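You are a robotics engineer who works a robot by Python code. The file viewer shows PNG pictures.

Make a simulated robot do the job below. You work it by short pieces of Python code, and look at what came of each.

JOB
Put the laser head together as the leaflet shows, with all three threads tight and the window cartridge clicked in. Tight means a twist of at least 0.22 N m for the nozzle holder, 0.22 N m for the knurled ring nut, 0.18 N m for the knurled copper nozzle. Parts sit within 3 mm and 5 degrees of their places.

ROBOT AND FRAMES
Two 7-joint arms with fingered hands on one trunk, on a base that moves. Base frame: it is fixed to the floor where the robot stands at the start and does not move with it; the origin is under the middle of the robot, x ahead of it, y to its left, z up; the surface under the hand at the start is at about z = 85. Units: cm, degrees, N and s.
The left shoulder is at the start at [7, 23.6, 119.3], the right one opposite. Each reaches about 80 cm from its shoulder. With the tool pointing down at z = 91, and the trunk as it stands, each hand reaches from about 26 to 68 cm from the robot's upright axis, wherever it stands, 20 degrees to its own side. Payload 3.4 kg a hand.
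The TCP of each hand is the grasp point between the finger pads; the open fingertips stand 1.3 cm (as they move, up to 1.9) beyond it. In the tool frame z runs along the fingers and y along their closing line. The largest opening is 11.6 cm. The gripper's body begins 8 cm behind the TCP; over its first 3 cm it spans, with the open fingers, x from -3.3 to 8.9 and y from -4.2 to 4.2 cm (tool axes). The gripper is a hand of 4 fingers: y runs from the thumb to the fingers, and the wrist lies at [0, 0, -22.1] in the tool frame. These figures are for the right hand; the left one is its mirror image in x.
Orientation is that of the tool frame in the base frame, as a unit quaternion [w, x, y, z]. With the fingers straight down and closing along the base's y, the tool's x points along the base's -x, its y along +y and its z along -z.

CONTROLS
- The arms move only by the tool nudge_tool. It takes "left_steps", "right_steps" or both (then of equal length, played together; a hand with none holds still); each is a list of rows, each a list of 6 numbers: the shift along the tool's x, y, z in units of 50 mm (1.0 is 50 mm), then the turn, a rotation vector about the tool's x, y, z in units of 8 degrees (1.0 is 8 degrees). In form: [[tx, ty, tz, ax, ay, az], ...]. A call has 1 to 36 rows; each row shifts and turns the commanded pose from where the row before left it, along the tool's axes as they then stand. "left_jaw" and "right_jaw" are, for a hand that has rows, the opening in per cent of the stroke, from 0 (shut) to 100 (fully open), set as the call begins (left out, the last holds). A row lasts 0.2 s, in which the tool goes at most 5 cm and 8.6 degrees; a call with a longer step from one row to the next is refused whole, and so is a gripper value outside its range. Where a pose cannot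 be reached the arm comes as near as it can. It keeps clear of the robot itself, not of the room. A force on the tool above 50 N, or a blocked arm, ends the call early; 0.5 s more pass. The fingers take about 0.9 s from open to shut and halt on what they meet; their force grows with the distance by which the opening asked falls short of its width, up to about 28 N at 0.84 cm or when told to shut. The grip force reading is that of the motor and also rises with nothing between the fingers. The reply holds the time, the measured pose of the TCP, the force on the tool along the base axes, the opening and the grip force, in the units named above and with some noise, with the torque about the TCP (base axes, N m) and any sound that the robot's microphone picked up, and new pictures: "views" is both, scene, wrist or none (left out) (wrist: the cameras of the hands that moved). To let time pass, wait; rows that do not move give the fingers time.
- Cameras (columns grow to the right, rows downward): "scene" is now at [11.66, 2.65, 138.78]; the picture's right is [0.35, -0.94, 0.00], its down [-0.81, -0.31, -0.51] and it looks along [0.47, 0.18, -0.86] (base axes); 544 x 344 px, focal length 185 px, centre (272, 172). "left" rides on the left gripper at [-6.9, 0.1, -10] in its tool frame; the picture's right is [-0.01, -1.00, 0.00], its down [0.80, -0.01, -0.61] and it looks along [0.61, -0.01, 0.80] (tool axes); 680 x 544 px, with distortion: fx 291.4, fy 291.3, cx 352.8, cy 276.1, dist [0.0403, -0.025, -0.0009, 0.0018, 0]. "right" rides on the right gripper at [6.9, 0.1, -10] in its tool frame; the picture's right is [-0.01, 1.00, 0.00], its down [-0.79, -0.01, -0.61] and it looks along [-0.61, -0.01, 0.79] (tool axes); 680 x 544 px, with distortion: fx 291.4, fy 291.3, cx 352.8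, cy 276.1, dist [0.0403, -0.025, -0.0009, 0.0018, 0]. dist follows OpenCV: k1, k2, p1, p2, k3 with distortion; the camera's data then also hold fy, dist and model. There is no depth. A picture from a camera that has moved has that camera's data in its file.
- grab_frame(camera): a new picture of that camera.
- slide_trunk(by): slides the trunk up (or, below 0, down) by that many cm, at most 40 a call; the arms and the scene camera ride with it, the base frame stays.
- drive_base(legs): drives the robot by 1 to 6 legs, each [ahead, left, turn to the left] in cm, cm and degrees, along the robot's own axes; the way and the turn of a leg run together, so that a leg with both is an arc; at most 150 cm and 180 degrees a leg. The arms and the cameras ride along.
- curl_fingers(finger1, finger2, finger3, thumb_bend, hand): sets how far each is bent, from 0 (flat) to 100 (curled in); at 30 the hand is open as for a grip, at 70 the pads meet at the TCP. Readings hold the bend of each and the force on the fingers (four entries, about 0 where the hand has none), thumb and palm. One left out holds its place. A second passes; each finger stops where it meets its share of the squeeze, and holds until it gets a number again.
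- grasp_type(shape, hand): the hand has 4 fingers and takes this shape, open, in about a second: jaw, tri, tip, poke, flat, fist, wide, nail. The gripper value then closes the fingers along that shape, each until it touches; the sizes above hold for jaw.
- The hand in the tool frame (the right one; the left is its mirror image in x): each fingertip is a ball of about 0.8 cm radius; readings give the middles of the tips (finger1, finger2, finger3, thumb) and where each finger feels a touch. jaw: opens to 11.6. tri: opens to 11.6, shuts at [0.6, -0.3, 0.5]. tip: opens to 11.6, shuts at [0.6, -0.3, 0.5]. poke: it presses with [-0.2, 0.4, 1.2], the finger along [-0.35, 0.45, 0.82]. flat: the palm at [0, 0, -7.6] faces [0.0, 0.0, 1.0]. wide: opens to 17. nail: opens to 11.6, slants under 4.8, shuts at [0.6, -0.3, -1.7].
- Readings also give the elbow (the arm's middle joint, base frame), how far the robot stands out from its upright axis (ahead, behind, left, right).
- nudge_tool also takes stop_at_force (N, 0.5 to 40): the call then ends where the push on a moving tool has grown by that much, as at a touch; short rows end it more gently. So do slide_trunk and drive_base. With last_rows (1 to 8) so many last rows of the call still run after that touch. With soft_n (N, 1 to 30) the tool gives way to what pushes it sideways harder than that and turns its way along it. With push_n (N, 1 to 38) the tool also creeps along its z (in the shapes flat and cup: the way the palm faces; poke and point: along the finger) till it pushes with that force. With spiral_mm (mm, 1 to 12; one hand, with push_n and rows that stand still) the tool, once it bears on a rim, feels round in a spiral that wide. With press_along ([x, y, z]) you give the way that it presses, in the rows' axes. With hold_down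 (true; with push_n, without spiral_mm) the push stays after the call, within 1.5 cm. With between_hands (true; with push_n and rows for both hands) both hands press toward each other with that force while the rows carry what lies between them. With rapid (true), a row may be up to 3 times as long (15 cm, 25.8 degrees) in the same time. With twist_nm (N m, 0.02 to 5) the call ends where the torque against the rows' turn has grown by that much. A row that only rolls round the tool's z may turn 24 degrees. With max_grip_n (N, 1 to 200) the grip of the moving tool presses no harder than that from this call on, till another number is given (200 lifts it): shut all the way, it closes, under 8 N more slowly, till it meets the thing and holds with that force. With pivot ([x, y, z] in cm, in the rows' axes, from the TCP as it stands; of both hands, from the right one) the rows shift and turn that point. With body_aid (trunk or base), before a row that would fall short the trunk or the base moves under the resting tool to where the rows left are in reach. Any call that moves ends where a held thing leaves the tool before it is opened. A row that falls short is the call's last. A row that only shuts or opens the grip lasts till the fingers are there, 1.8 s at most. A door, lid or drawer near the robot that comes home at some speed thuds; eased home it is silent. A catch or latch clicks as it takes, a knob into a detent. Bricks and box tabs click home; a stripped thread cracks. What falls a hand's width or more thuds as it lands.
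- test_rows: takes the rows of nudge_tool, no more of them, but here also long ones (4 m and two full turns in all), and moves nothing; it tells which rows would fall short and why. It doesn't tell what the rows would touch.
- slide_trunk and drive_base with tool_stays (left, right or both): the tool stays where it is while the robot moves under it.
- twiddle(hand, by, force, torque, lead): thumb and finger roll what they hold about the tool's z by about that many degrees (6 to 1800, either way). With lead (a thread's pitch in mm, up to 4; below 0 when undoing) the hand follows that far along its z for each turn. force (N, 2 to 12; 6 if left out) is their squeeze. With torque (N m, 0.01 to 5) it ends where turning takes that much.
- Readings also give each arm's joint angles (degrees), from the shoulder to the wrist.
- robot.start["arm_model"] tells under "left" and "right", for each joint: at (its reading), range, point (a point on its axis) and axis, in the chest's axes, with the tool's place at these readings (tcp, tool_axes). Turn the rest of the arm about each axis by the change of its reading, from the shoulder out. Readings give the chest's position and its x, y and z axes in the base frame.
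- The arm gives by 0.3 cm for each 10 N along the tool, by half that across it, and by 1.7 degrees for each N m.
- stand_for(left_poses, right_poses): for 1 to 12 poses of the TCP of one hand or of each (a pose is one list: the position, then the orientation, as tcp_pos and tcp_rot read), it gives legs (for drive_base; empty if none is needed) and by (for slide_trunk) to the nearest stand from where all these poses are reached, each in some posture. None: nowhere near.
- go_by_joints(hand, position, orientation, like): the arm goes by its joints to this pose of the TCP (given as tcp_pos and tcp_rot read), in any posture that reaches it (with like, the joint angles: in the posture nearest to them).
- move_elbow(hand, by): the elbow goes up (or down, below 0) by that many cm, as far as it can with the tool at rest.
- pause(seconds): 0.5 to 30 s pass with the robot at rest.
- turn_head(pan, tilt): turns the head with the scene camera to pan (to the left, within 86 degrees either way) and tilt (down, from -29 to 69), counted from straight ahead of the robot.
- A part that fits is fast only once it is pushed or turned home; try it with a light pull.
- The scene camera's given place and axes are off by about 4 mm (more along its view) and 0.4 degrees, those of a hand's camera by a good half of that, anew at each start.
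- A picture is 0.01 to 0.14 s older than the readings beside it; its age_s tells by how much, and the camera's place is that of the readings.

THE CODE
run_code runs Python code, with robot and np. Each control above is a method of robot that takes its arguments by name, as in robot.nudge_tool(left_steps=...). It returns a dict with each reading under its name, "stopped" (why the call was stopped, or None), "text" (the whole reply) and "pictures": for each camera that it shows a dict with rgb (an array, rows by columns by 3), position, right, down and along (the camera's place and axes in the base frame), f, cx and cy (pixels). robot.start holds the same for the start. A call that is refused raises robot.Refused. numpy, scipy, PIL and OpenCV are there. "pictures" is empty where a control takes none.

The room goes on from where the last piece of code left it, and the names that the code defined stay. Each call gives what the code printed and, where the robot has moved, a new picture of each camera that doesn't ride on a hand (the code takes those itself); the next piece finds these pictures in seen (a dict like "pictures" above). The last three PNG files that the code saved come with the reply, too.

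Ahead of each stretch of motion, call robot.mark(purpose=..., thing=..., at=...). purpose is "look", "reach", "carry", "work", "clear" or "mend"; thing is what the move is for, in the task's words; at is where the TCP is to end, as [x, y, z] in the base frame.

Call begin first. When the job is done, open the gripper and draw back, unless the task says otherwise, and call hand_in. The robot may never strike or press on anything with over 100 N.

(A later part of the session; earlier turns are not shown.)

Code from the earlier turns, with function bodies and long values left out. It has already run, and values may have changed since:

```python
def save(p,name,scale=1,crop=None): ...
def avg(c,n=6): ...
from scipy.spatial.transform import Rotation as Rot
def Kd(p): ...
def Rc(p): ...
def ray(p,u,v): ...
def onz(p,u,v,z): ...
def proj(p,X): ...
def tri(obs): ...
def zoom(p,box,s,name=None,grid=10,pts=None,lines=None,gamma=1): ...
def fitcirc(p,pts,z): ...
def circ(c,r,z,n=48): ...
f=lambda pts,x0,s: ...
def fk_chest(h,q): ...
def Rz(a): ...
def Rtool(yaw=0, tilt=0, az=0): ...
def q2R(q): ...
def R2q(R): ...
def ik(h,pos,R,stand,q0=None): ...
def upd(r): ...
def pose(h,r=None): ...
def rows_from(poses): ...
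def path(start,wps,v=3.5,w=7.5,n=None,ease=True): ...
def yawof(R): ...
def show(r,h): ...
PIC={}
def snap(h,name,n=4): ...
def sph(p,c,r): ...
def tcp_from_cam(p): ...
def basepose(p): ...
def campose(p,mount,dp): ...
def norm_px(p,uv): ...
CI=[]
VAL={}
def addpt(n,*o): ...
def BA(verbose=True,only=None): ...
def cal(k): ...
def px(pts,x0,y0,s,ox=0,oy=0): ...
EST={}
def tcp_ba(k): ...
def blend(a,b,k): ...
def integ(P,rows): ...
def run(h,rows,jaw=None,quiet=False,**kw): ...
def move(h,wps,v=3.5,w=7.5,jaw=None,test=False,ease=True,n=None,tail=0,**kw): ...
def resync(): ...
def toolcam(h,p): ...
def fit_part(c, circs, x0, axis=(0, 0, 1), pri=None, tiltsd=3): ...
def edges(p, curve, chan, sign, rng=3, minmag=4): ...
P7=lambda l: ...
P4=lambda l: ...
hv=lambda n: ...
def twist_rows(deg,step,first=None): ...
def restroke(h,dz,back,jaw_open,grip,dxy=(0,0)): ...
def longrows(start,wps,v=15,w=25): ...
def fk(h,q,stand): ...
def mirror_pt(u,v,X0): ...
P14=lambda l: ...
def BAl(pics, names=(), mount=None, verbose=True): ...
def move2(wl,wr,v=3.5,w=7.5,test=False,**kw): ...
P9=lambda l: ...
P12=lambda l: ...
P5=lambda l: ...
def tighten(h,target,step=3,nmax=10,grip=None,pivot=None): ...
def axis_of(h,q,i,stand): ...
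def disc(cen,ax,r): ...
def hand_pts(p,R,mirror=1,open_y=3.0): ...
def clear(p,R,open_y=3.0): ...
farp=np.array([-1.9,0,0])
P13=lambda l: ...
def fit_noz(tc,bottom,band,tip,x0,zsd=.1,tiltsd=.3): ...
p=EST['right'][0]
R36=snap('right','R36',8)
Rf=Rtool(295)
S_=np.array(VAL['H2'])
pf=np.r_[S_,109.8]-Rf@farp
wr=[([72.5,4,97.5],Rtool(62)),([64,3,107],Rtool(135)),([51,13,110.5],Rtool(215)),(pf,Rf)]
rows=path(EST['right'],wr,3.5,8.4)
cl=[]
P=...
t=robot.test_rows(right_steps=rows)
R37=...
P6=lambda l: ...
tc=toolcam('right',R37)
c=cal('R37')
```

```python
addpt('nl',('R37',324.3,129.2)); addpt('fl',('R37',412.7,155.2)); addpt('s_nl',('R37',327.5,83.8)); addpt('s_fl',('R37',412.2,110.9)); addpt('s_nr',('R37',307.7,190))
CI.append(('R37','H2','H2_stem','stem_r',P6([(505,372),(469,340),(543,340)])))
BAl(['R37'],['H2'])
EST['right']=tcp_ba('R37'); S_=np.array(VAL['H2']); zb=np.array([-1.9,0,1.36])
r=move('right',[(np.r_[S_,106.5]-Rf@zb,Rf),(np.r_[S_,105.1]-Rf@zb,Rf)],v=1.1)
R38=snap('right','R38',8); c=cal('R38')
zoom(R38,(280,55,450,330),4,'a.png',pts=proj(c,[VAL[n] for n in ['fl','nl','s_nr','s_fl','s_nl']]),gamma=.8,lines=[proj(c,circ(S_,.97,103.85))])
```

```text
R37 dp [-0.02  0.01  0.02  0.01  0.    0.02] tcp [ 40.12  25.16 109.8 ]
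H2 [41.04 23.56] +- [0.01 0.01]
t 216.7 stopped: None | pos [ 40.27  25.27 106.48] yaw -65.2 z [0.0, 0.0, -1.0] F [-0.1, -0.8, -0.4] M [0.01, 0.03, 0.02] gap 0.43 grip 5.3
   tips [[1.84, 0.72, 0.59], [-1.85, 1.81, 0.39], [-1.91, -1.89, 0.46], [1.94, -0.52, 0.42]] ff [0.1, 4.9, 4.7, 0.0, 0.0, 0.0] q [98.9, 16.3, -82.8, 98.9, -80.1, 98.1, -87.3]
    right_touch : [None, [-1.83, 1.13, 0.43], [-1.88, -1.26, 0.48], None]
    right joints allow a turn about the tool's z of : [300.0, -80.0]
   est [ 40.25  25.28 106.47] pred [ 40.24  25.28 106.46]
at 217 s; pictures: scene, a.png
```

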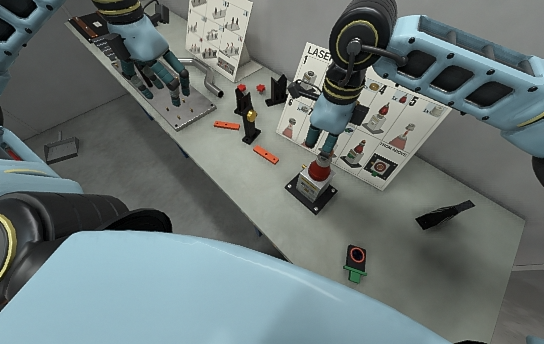

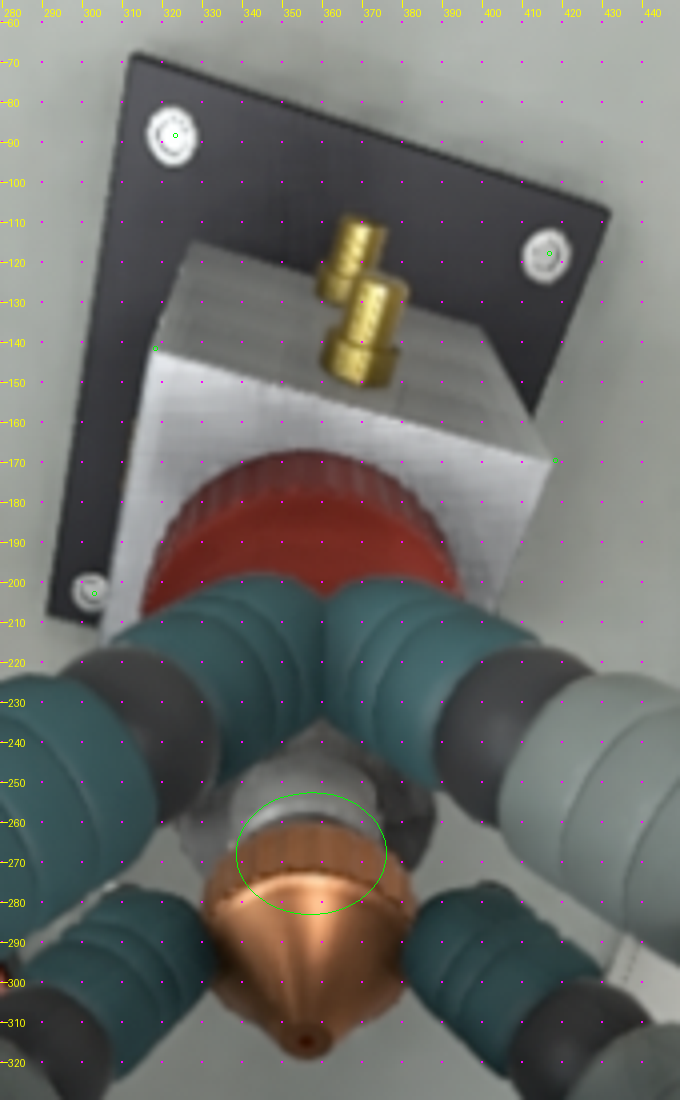

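```python
addpt('nl',('R38',317.4,141.7)); addpt('fl',('R38',417.6,170)); addpt('s_nl',('R38',322.4,88.5)); addpt('s_fl',('R38',415.9,118.4)); addpt('s_nr',('R38',302.2,202.5))
BAl(['R38'],[])
t,R=tcp_ba('R38'); EST['right']=(t,R); w=t+R@zb; d=S_-w[:2]; print(w,d)
r=move('right',[(t+[d[0],d[1],-.2],None),(t+[d[0],d[1],-1.1],None)],v=.15,ease=False,stop_at_force=2.5)
R39=snap('right','R39',8)
zoom(R39,(275,185,445,345),6,'a.png',gamma=.6)
```

```text
R38 dp [ 0.05  0.03 -0.    0.01 -0.02  0.02] tcp [ 40.25  25.31 106.41]
[ 41.05  23.59 105.05] [-0.01 -0.03]
t 218.5 stopped: stopped in row 7 (right hand): the force on the tool changed by as much as was asked; the commanded pose now lies on the row's line, as far along as the tool got | pos [ 40.23  25.26 106.03] yaw -65.2 z [0.0, 0.0, -1.0] F [-1.4, -0.1, 0.2] M [0.0, -0.04, -0.01] gap 0.46 grip 5.9
   tips [[1.84, 0.72, 0.59], [-1.85, 1.81, 0.39], [-1.91, -1.89, 0.46], [1.94, -0.52, 0.42]] ff [0.0, 4.7, 5.8, 0.1, 0.0, 0.0] q [98.5, 16.4, -83.2, 99.0, -80.6, 97.7, -87.3]
    right_touch : [None, [-1.81, 1.22, 0.35], [-1.91, -1.35, 0.34], None]
    right joints allow a turn about the tool's z of : [300.0, -80.0]
    stopped in row 7 (right hand) : the force on the tool changed by as much as was asked; the commanded pose now lies on the row's line, as far along as the tool got
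   est [ 40.23  25.26 106.03] pred [ 40.24  25.28 105.31]
at 219 s; pictures: scene, a.png
```

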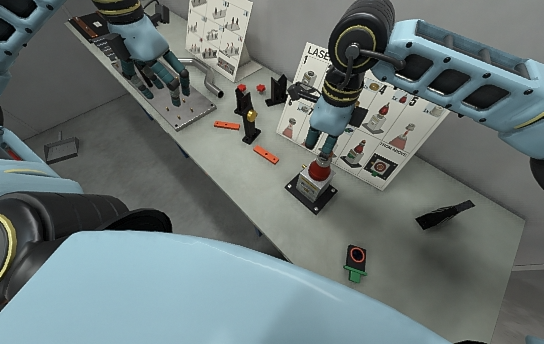

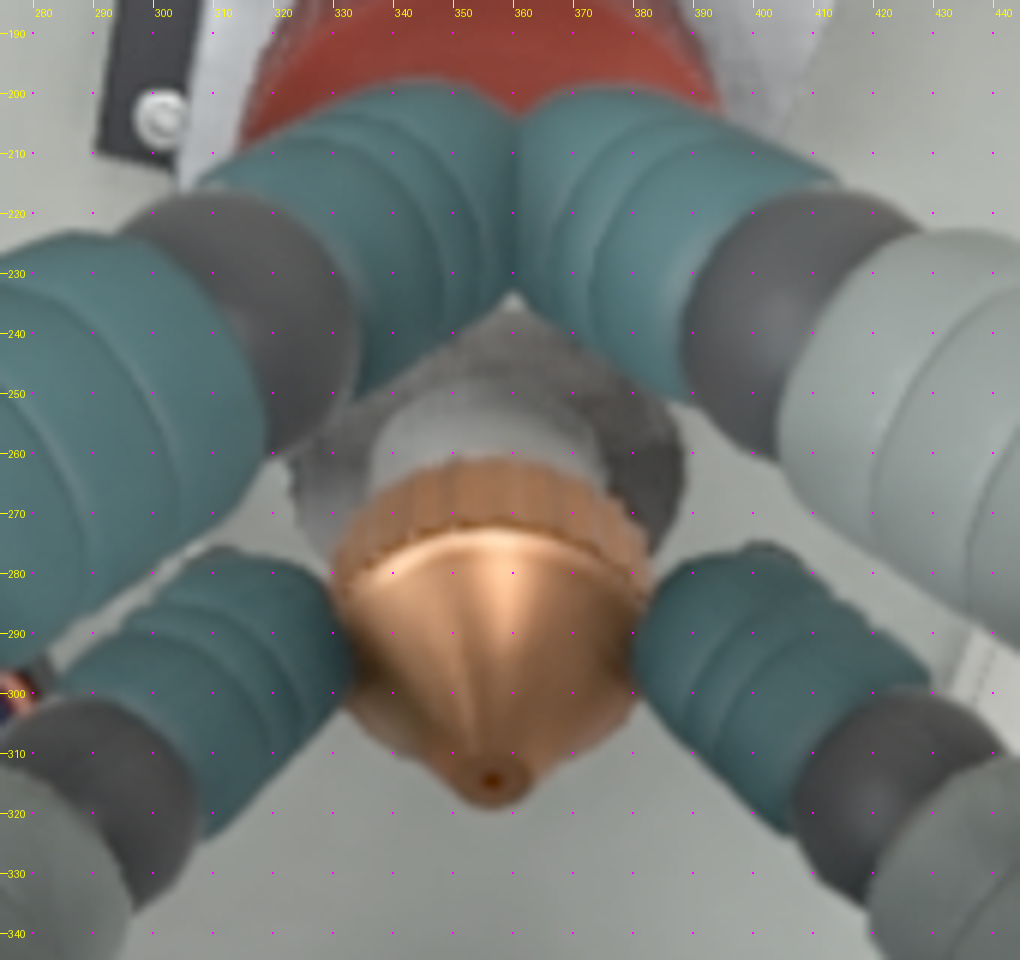

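```python
robot.mark(purpose="work",thing="knurled copper nozzle",at=[40.24,25.28,105.35])
r=run('right',[[0]*6]*5,push_n=2.5)
R40=snap('right','R40',8)
zoom(R40,(275,185,445,345),6,'a.png',gamma=.6); print(tcp_from_cam(R40)[0])
```

```text
t 219.7 stopped: None | pos [ 40.21  25.23 105.98] yaw -65.2 z [0.002, -0.001, -1.0] F [-0.8, 2.1, 2.4] M [-0.04, -0.05, -0.04] gap 0.46 grip 5.9
   tips [[1.84, 0.72, 0.59], [-1.85, 1.81, 0.39], [-1.91, -1.89, 0.46], [1.94, -0.52, 0.42]] ff [0.1, 5.7, 5.5, 0.1, 0.0, 0.1] q [98.4, 16.5, -83.2, 99.2, -80.6, 97.7, -87.3]
    left_mean force : [-0.03, -0.08, 0.15]
    right_mean force : [-0.5, 1.39, 2.33]
    right_touch : [None, [-1.7, 1.27, 0.39], [-1.9, -1.31, 0.48], None]
    right joints allow a turn about the tool's z of : [300.0, -80.0]
   est [ 40.21  25.23 105.98] pred [ 40.23  25.26 106.03]
[ 40.12  25.19 105.89]
at 220 s; pictures: scene, a.png
```

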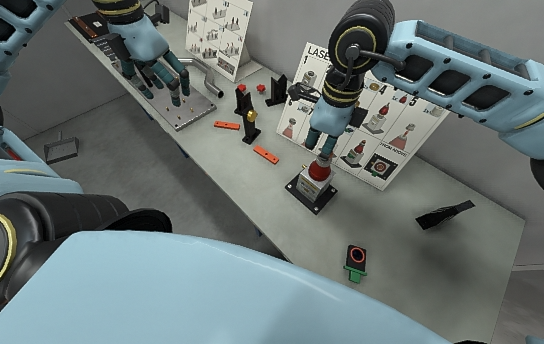

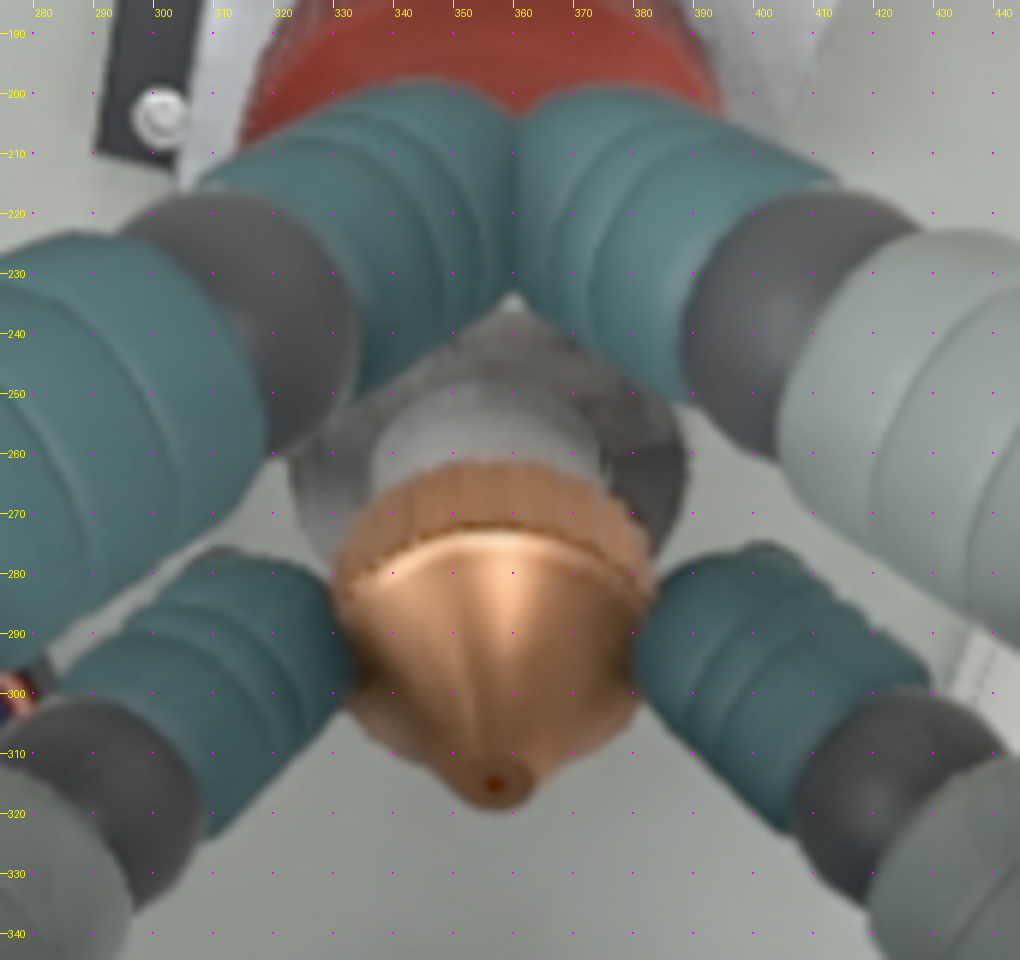

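```python
c=cal('R40')
zoom(R40,(285,60,440,215),7,'a.png',pts=proj(c,[VAL[n] for n in ['fl','nl','s_nr','s_fl','s_nl']]),gamma=.8)
xz,cv=fit_noz(tc,P6([(500,459),(395,493),(603,490)]),P6([(497,523)]),P6([(496,785)])[0],[-1.9,0,1.35],zsd=.05,tiltsd=1)
```

```text
fit [-1.94  0.02  1.36 -0.81 -0.53] +- [0.04 0.03 0.04 0.79 0.76] res [ 0.16 -0.61  0.04  0.25 -0.11  0.25 -0.01  0.13 -0.4  -0.27 -0.02  0.01  0.09]
at 220 s; pictures: a.png
```

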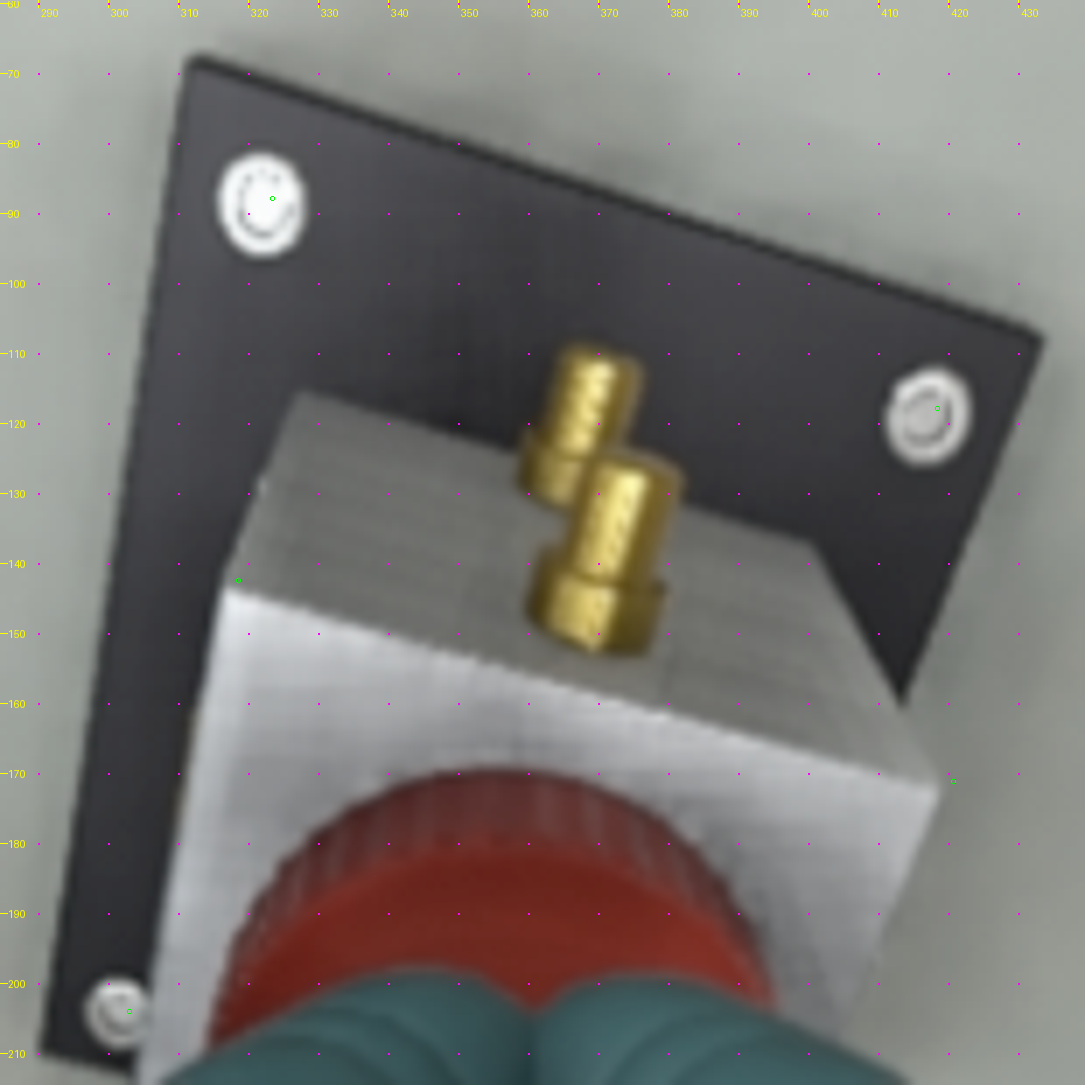

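```python
addpt('nl',('R40',316.4,143.4)); addpt('fl',('R40',418.9,172.3)); addpt('s_nl',('R40',321.9,88.7)); addpt('s_fl',('R40',417,119)); addpt('s_nr',('R40',301.6,204.2))
BAl(['R40'],[])
t,R=tcp_ba('R40'); w=t+R@xz[:3]; print('nozzle bottom',w,'stem',S_,VAL['H2_stem'],'offset in tool',R.T@np.r_[S_-w[:2],0])
```

```text
R40 dp [ 0.08  0.1  -0.02  0.02 -0.02  0.02] tcp [ 40.25  25.31 105.92]
nozzle bottom [ 41.09  23.55 104.56] stem [41.04 23.56] [104.66] offset in tool [ 0.02 -0.04 -0.  ]
at 220 s; pictures: none, as the robot has not moved
```

```python
piv=[-1.91,0.0,0]
rows=[[.03/5,0,0,0,0,.6]]+twist_rows(243,9.5)
r=run('right',rows,push_n=2.5,twist_nm=0.13,pivot=piv,jaw=0,max_grip_n=8)
R41=snap('right','R41',8)
zoom(R41,(275,185,445,345),6,'a.png',gamma=.6); print(tcp_from_cam(R41)[0]); t,R=tcp_ba('R41'); print('pinch',t+R@np.array(piv))
```

```text
Traceback (most recent call last):
  File "code110", line 4, in <module>
    r=run('right',rows,push_n=2.5,twist_nm=0.13,pivot=piv,jaw=0,max_grip_n=8)
  File "code18", line 19, in run
    r=upd(robot.nudge_tool(**{h+'_steps':rows},**kw)); m=pose(h)
          ~~~~~~~~~~~~~~~~^^^^^^^^^^^^^^^^^^^^^^^^^^
Refused: row 2 steps farther than a row can; nothing moved
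at 220 s; pictures: scene
```

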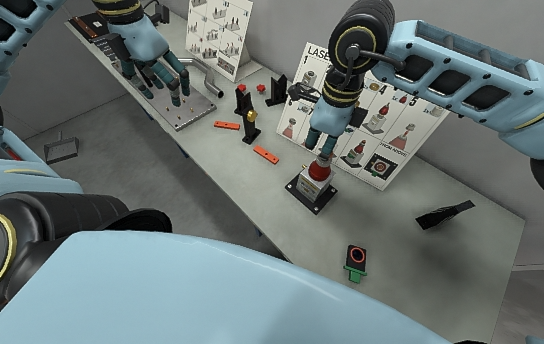

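```python
rows=[[.03/5,0,0,0,0,.6]]+twist_rows(243,8.4)
r=run('right',rows,push_n=2.5,twist_nm=0.13,pivot=piv,jaw=0,max_grip_n=8)
R41=snap('right','R41',8)
zoom(R41,(275,185,445,345),6,'a.png',gamma=.6); print(tcp_from_cam(R41)[0]); t,R=tcp_ba('R41'); print('pinch',t+R@np.array(piv))
```

```text
t 226.3 stopped: None | pos [ 39.75  21.97 105.85] yaw 47.4 z [-0.003, 0.001, -1.0] F [-1.4, -0.5, 1.0] M [0.01, -0.01, 0.04] gap 0.48 grip 8.0
   tips [[1.84, 0.72, 0.59], [-1.85, 1.81, 0.39], [-1.96, -1.79, 0.4], [1.89, -0.4, 0.44]] ff [0.0, 7.6, 6.8, 0.0, 0.0, 0.0] q [110.7, 22.5, -94.8, 107.8, -70.8, 87.2, 160.6]
    right_touch : [None, [-1.84, 1.16, 0.4], [-1.94, -1.24, 0.38], None]
    right joints allow a turn about the tool's z of : [10.0, -330.0]
   est [ 39.75  21.97 105.85] pred [ 40.2   25.26 105.98]
[ 39.75  22.04 105.79]
pinch [ 41.04  23.41 105.82]
at 226 s; pictures: scene, a.png
```

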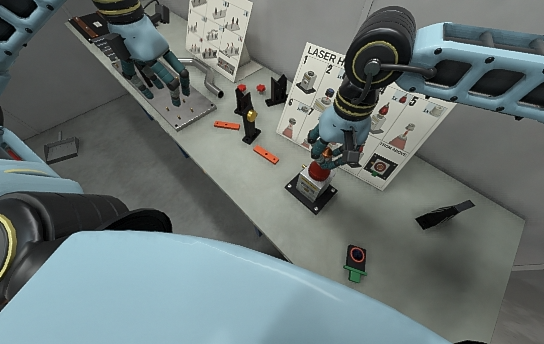

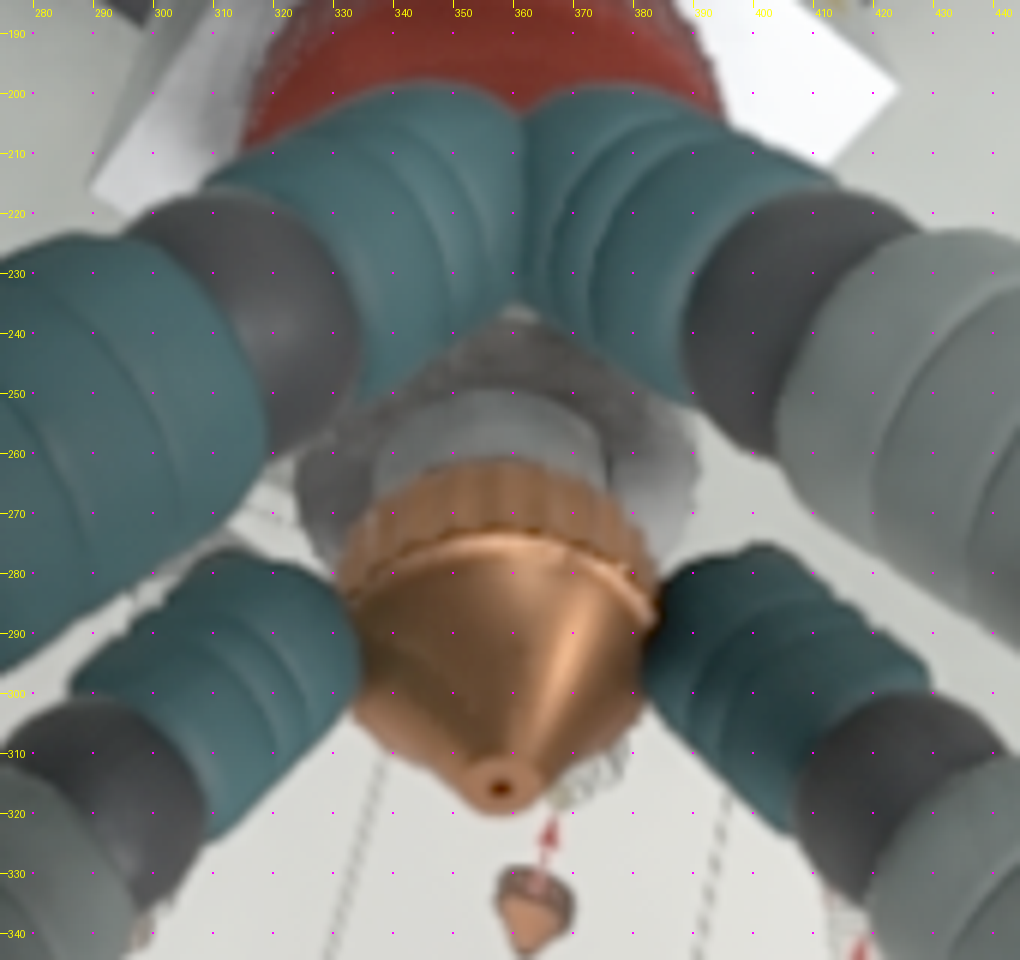

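```python
r=run('right',[[0,0,-.022,0,0,0]]*2+[[0]*6]*3)
```

```text
t 227.3 stopped: None | pos [ 39.91  22.21 106.03] yaw 47.5 z [-0.003, 0.001, -1.0] F [-1.8, -0.4, -1.8] M [-0.04, 0.05, 0.04] gap 0.44 grip 7.2
   tips [[1.84, 0.72, 0.59], [-1.91, 1.78, 0.54], [-1.96, -1.79, 0.4], [1.89, -0.4, 0.44]] ff [0.0, 6.7, 5.8, 0.1, 0.1, 0.0] q [110.8, 22.5, -94.7, 107.7, -70.6, 87.3, 160.4]
    left_mean force : [0.03, 0.06, -0.19]
    right_mean force : [-2.03, -0.63, -2.98]
    right_touch : [None, [-1.76, 1.31, 0.52], [-1.89, -1.22, 0.44], None]
    right joints allow a turn about the tool's z of : [60.0, -330.0]
   est [ 39.8   22.04 106.06] pred [ 39.75  21.97 106.07]
at 227 s; pictures: scene
```

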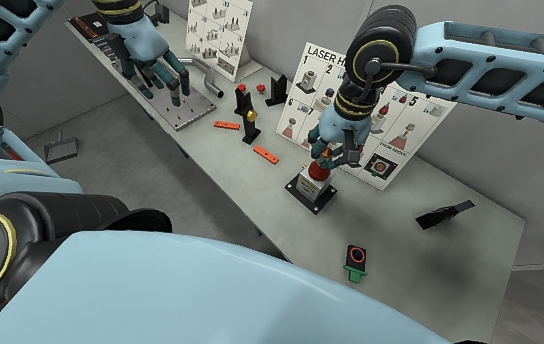

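```python
print({k:np.round(v,2).tolist() for k,v in VAL.items()})
p=snap('right','R42')
zoom(cal('R42'),(200,120,520,376),3,'a.png')
```

```text
{'lens': [46.09, 6.95], 'lens_z0': [85.02], 'lens_z1': [86.95], 'lens_z2': [87.52], 'lens_r': [1.9], 'lens_r2': [1.51], 'win': [37.91, 1.94], 'win_z': [86.24], 'win_r': [1.78], 'nr': [38.21, 19.57, 95.86], 'fr': [45.02, 20.7, 95.89], 'fl': [43.86, 27.54, 95.83], 'nl': [37.06, 26.39, 95.83], 's_nr': [37.65, 17.62, 86.38], 's_fr': [46.16, 19.01, 86.37], 's_nl': [35.94, 28.08, 86.3], 'plate_fr_b': [47.47, 18.03, 85.0], 'br_a': [59.14, -5.01, 84.99], 'br_b': [60.2, -1.65, 84.82], 'br_c': [66.43, -6.19, 95.85], 'br_d': [66.92, -4.51, 95.84], 'nut_top': [27.8, 39.0, 86.33], 'cer_top': [25.12, 57.12, 86.72], 'leaf_br': [58.98, 9.68, 85.98], 'ring_mid': [77.85, -14.66, 86.23], 'body': [41.05, 23.55], 'body_z': [95.88], 'body_zr': [97.04], 'dark_r': [1.39], 'bore_r': [1.95], 'rimin_r': [2.02], 'col_r': [2.33], 'rimout_r': [2.25], 'ring': [78.57, -14.81], 'tab_z': [84.99], 'ring_z': [86.11], 'ring_ro': [1.91], 'ring_ri': [1.59], 'noz': [76.89, 8.6], 'noz_z1': [85.84], 'noz_r': [1.31], 'noz_z2': [87.3], 'noz_r2': [0.05], 'noz_tip': [76.88, 8.61, 87.18], 'lens2': [41.08, 23.6], 'lens2_z1': [97.89], 'lens2_z2': [98.46], 'hold': [36.72, -12.52], 'hold_r': [2.79], 'hold_z1': [87.02], 'neck_r': [1.29], 'neck_z': [91.2], 'stem_base': [36.79, -12.62, 90.98], 'cone_z': [90.3], 'cone_r': [1.61], 'stem_r': [0.37], 'stem_z': [93.64], 'stem_top': [36.66, -12.49, 93.46], 's_fl': [44.41, 29.48, 86.32], 'cer': [25.13, 57.11], 'cer_z': [86.72], 'cer_r': [0.97], 'cer_ri': [0.44], 'cer_rf': [1.27], 'cer_zf': [85.26], 'nut': [27.81, 38.99], 'nut_z': [86.33], 'nut_r': [1.83], 'nut_ri': [1.04], 'H2': [41.04, 23.56], 'H2_neck': [102.24], 'H2_stem': [104.66],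 'H2_cone': [101.32]}
at 227 s; pictures: a.png
```

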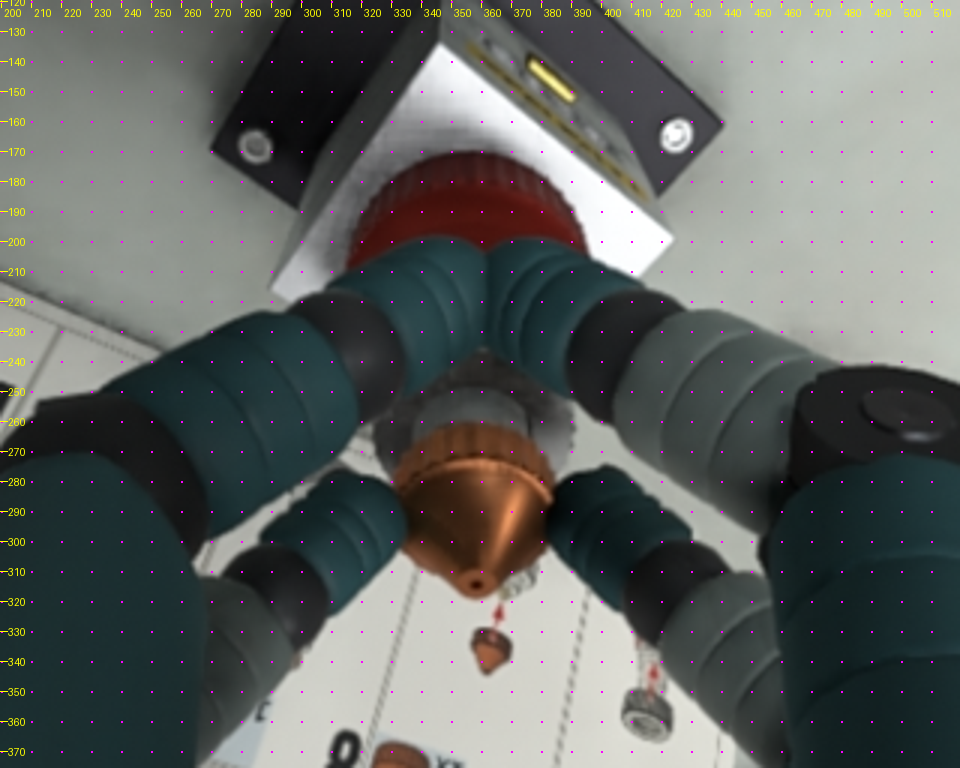

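```python
def orbit_back(h,deg,ptarget,jaw=42,pre=1):
    p,R=EST[h]; pv=p+R@np.array(piv); d=np.array(ptarget)-pv
    n=int(np.ceil(deg/8.55)); rows=[]; Rr=R.copy()
    d0=np.array([0,0,max(d[2],-0.2)]); dr=d-d0
    for i in range(pre):
        s=Rr.T@(d0/pre)/5; rows.append([*s,0,0,0])
    for i in range(n):
        s=Rr.T@(dr/6)/5 if 1<=i<7 else np.zeros(3)
        a=-deg/n/8; rows.append([*s,0,0,a]); Rr=Rr@Rot.from_rotvec([0,0,np.radians(a*8)]).as_matrix()
    r=run(h,rows,jaw=jaw,pivot=piv,quiet=True); show(r,h)
    p,R=pose(h); print('pivot at',p+R@np.array(piv))
    return r
robot.mark(purpose='work',thing='knurled copper nozzle',at=[39.2,23.6,105.4])
r=orbit_back('right',299,[41.04,23.56,105.42])
p=snap('right','R43')
c=cal('R43')
zoom(c,(200,120,520,376),3,'a.png',lines=[proj(c,circ(S_,1.31,104.45)),proj(c,circ(S_,1.31,105.3))])
```

```text
t 235.0 stopped: None | pos [ 39.24  24.14 105.34] yaw -13.6 z [0.002, 0.002, -1.0] F [-0.3, -0.5, 0.0] M [0.01, 0.0, 0.0] gap 4.9 grip 0.1
   tips [[1.91, 3.27, 0.51], [-1.89, 3.17, 0.52], [-1.93, -3.26, 0.51], [1.94, -3.31, 0.42]] ff [0.1, 0.1, 0.1, 0.0, 0.1, 0.1] q [94.1, 17.4, -79.6, 103.7, -83.6, 100.2, -135.3]
    right joints allow a turn about the tool's z of : [310.0, -30.0]
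pivot at [ 41.1   23.69 105.34]
at 235 s; pictures: scene, a.png
```

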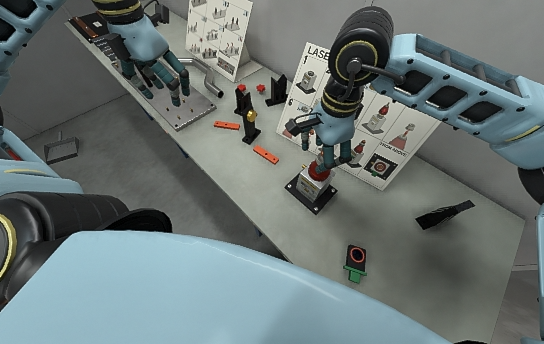

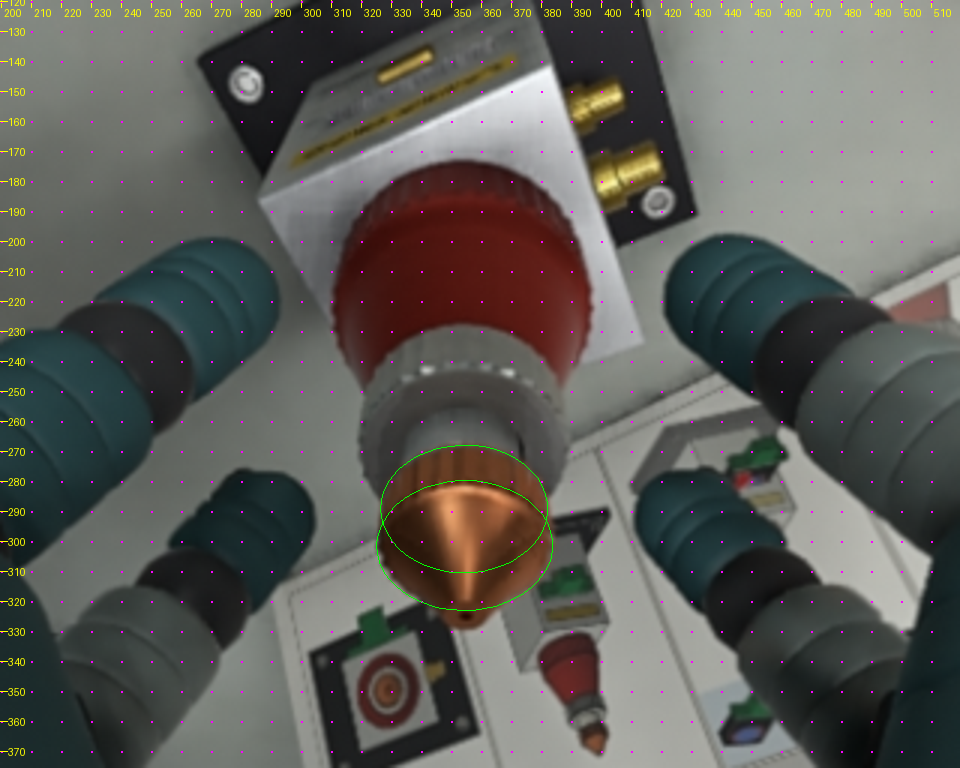

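```python
def campiv(name):
    p,R=tcp_from_cam(PIC[name]); return p,R,p+R@np.array(piv)
print(campiv('R43'))
def noz_stroke(deg,grip=8,push=2.5,tw=0.13,d=(0,0,0)):
    h='right'; s=EST[h][1].T@np.array(d)/5
    rows=([[*s,0,0,0]] if np.linalg.norm(d)>0.03 else [])
    if rows: run(h,rows,quiet=True)
    r=run(h,[[0]*6],jaw=0,max_grip_n=grip,quiet=True); show(r,h)
    r=run(h,twist_rows(deg,8.5),pivot=piv,push_n=push,twist_nm=tw,quiet=True); show(r,h)
    p,R=pose(h); print('pivot',p+R@np.array(piv))
    return r
pv=campiv('R43')[2]; d=np.r_[S_-pv[:2],0]; print(d)
if np.linalg.norm(d)<0.12: d=(0,0,0)
r=noz_stroke(300,d=d)
p=snap('right','R44'); c=cal('R44')
zoom(c,(200,120,520,376),3,'a.png',lines=[proj(c,circ(S_,1.31,104.3)),proj(c,circ(S_,1.31,105.15))])
```

```text
(array([ 39.11,  24.14, 105.27]), array([[-0.97,  0.23,  0.  ],
       [ 0.23,  0.97,  0.  ],
       [ 0.  ,  0.  , -1.  ]]), array([ 40.97,  23.69, 105.27]))
[ 0.07 -0.13  0.  ]
t 240.7 stopped: None | pos [ 39.24  23.89 105.25] yaw -13.7 z [0.002, -0.0, -1.0] F [0.6, -0.6, -0.4] M [-0.01, -0.04, 0.0] gap 0.43 grip 7.6
   tips [[1.96, 0.45, 0.53], [-1.86, 1.79, 0.39], [-1.88, -1.9, 0.53], [1.87, -0.7, 0.51]] ff [0.1, 7.2, 7.1, 0.0, 0.0, 0.0] q [94.1, 17.6, -79.6, 103.9, -83.6, 100.2, -135.2]
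    left_mean force : [-0.01, 0.02, -0.01]
    right_mean force : [-0.03, 0.12, -0.41]
    right_touch : [None, [-1.83, 1.23, 0.37], [-1.94, -1.3, 0.52], None]
    right joints allow a turn about the tool's z of : [310.0, -30.0]
t 248.5 stopped: None | pos [ 39.84  22.05 105.01] yaw 46.4 z [-0.001, 0.002, -1.0] F [-0.9, 0.2, 1.8] M [0.07, 0.04, 0.03] gap 0.46 grip 8.4
   tips [[1.96, 0.45, 0.53], [-1.86, 1.79, 0.39], [-1.9, -1.86, 0.43], [1.87, -0.7, 0.51]] ff [0.0, 8.7, 8.0, 0.0, 0.1, 0.1] q [104.0, 22.6, -89.6, 108.1, -76.0, 91.3, 163.2]
    right_touch : [None, [-1.9, 1.32, 0.48], [-1.87, -1.3, 0.46], None]
    right joints allow a turn about the tool's z of : [10.0, -330.0]
pivot [ 41.16  23.43 105.01]
at 249 s; pictures: scene, a.png
```

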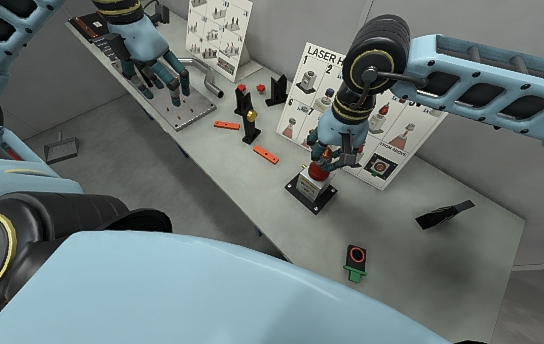

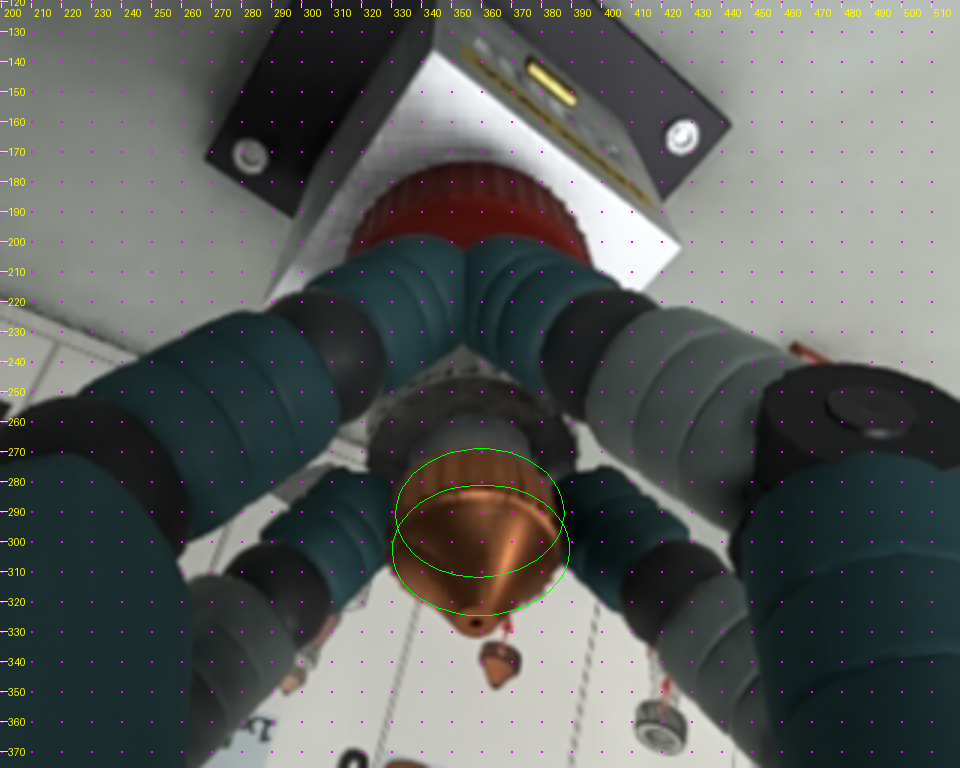

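```python
r=orbit_back('right',299,[41.04,23.54,105.2])
p=snap('right','R45'); pv=campiv('R45')[2]; d=np.r_[S_-pv[:2],0]; print(pv,d)
if np.linalg.norm(d)<0.15: d=(0,0,0)
c=cal('R45'); zoom(c,(280,200,440,360),5,'a.png',lines=[proj(c,circ(S_,1.31,104.3)),proj(c,circ(S_,1.31,105.15))])
r=noz_stroke(298,d=d)
p=snap('right','R46'); c=cal('R46')
zoom(c,(280,200,440,360),5,'b.png',lines=[proj(c,circ(S_,1.31,104.15)),proj(c,circ(S_,1.31,105.0))])
```

```text
t 256.2 stopped: None | pos [ 39.1   24.15 105.08] yaw -14.6 z [0.004, -0.001, -1.0] F [-0.3, 0.6, 0.8] M [0.0, 0.0, 0.01] gap 4.9 grip 0.1
   tips [[1.85, 3.22, 0.56], [-1.9, 3.2, 0.47], [-1.88, -3.19, 0.53], [1.96, -3.24, 0.54]] ff [0.1, 0.1, 0.0, 0.0, 0.0, 0.1] q [91.9, 16.9, -78.0, 103.8, -85.4, 101.8, -134.0]
    right joints allow a turn about the tool's z of : [310.0, -30.0]
pivot at [ 40.95  23.67 105.09]
[ 40.86  23.66 104.95] [ 0.18 -0.11  0.  ]
t 262.0 stopped: None | pos [ 39.33  23.91 105.09] yaw -14.6 z [0.002, -0.002, -1.0] F [-0.3, -0.3, -0.1] M [0.01, 0.0, -0.03] gap 0.59 grip 8.0
   tips [[1.89, 0.6, 0.45], [-1.88, 1.87, 0.46], [-1.9, -1.85, 0.52], [1.91, -0.4, 0.37]] ff [0.0, 6.8, 7.7, 0.0, 0.0, 0.1] q [91.9, 17.2, -78.0, 103.8, -85.4, 101.9, -134.1]
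    left_mean force : [0.06, -0.22, -0.05]
    right_mean force : [-0.05, -0.35, -0.14]
    right_touch : [None, [-1.93, 1.27, 0.31], [-1.82, -1.27, 0.44], None]
    right joints allow a turn about the tool's z of : [310.0, -30.0]
t 269.8 stopped: None | pos [ 39.94  22.09 104.81] yaw 47.0 z [0.004, 0.002, -1.0] F [-0.9, -0.3, 0.7] M [0.0, -0.02, 0.02] gap 0.54 grip 8.1
   tips [[1.89, 0.6, 0.45], [-1.91, 1.81, 0.46], [-1.93, -1.78, 0.31], [1.91, -0.4, 0.37]] ff [0.1, 8.2, 7.7, 0.0, 0.0, 0.0] q [99.0, 22.4, -85.1, 108.4, -79.8, 95.2, 163.7]
    right_touch : [None, [-1.89, 1.26, 0.53], [-1.81, -1.14, 0.4], None]
    right joints allow a turn about the tool's z of : [10.0, -330.0]
pivot [ 41.24  23.49 104.82]
at 270 s; pictures: scene, a.png, b.png
```

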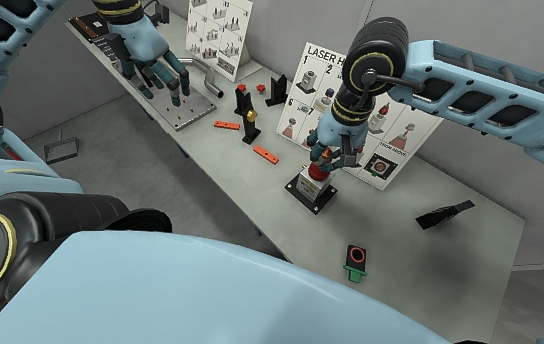

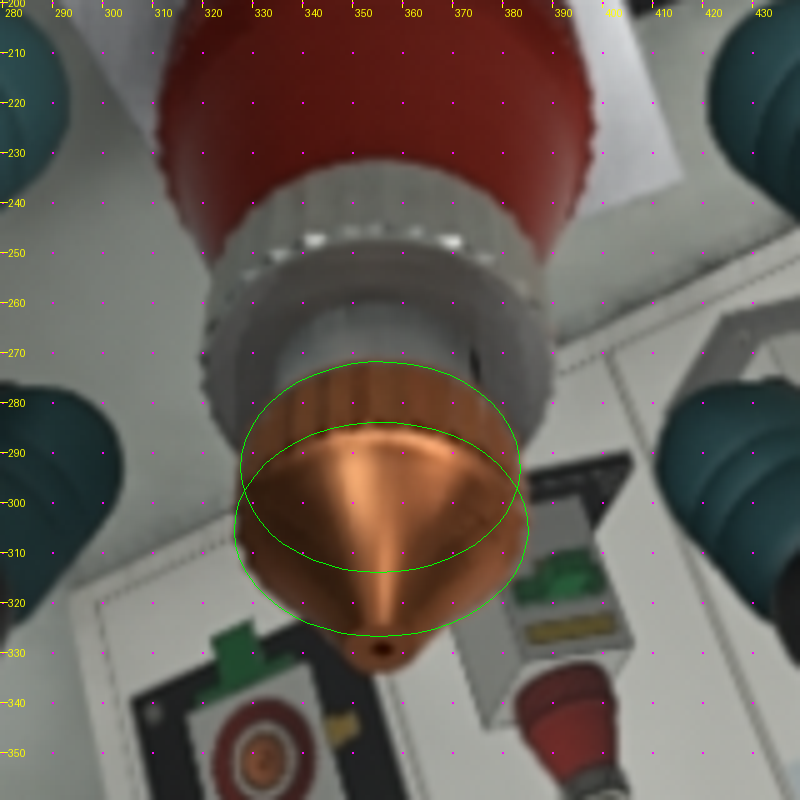

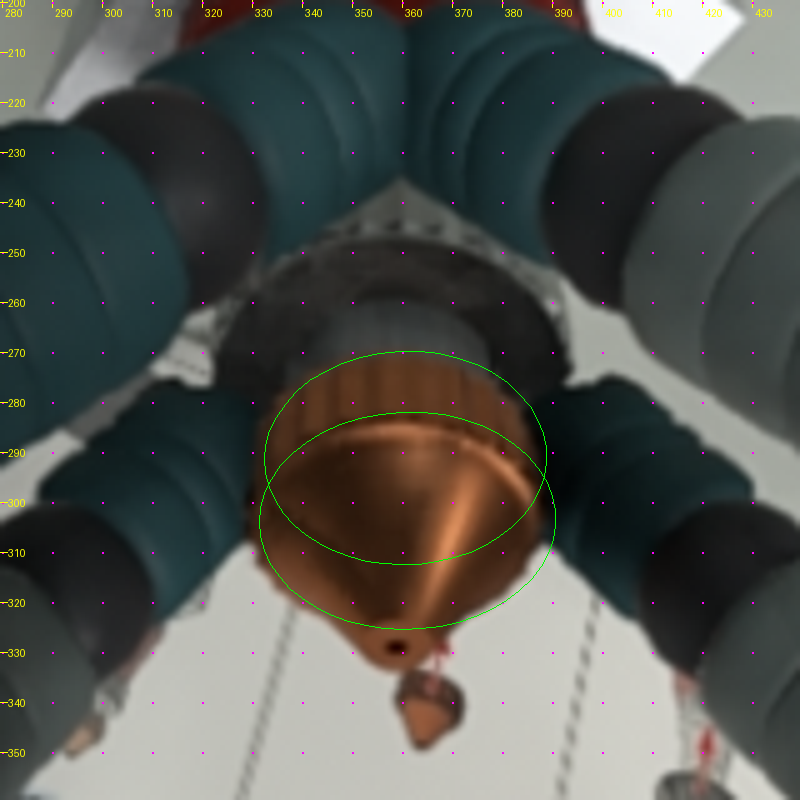

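```python
r=orbit_back('right',299,[41.16,23.50,105.15])
p=snap('right','R47'); pv=campiv('R47')[2]; d=np.r_[S_-pv[:2],0]; print(pv,d)
if np.linalg.norm(d)<0.15: d=(0,0,0)
c=cal('R47'); zoom(c,(280,200,440,360),5,'a.png',lines=[proj(c,circ(S_,1.31,104.15)),proj(c,circ(S_,1.31,105.0))])
r=noz_stroke(298,d=d,grip=12,tw=0.13)
p=snap('right','R48'); c=cal('R48')
zoom(c,(280,200,440,360),5,'b.png',lines=[proj(c,circ(S_,1.31,104.0)),proj(c,circ(S_,1.31,104.85))])
```

```text
t 277.6 stopped: None | pos [ 39.17  23.97 105.04] yaw -14.1 z [0.004, 0.001, -1.0] F [0.3, 0.2, 1.1] M [0.0, -0.02, -0.01] gap 4.83 grip 0.1
   tips [[1.9, 3.29, 0.46], [-1.89, 3.3, 0.52], [-1.89, -3.2, 0.57], [1.9, -3.25, 0.51]] ff [0.0, 0.1, 0.0, 0.0, 0.0, 0.0] q [93.0, 17.6, -79.6, 104.5, -84.7, 100.2, -134.4]
    right joints allow a turn about the tool's z of : [310.0, -30.0]
pivot at [ 41.02  23.5  105.05]
[ 40.91  23.57 105.05] [ 0.13 -0.01  0.  ]
t 280.0 stopped: None | pos [ 39.3   23.87 105.02] yaw -14.3 z [0.004, 0.001, -1.0] F [-0.4, 0.7, -1.6] M [0.0, 0.0, 0.05] gap 0.28 grip 12.7
   tips [[1.92, 0.89, 0.56], [-1.96, 1.7, 0.41], [-1.97, -1.8, 0.48], [1.92, -0.24, 0.46]] ff [0.0, 9.0, 9.0, 0.0, 0.0, 0.0] q [93.0, 17.6, -79.6, 104.4, -84.7, 100.3, -134.4]
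    left_mean force : [0.17, 0.13, 0.13]
    right_mean force : [0.12, 0.17, -0.01]
    right_touch : [None, [-1.82, 1.23, 0.45], [-1.73, -1.28, 0.51], None]
    right joints allow a turn about the tool's z of : [310.0, -30.0]
t 287.8 stopped: None | pos [ 39.68  21.98 104.68] yaw 47.9 z [0.002, -0.005, -1.0] F [-3.1, -3.6, 0.8] M [0.01, 0.0, 0.12] gap 0.28 grip 12.3
   tips [[1.92, 0.89, 0.56], [-1.91, 1.69, 0.38], [-1.87, -1.78, 0.34], [1.92, -0.24, 0.46]] ff [0.1, 11.9, 9.9, 0.1, 0.0, 0.1] q [101.2, 22.4, -87.9, 108.4, -78.1, 93.0, 162.5]
    right_touch : [None, [-2.01, 1.2, 0.37], [-2.03, -1.29, 0.35], None]
    right joints allow a turn about the tool's z of : [10.0, -330.0]
pivot [ 40.96  23.4  104.68]
at 288 s; pictures: scene, a.png, b.png
```

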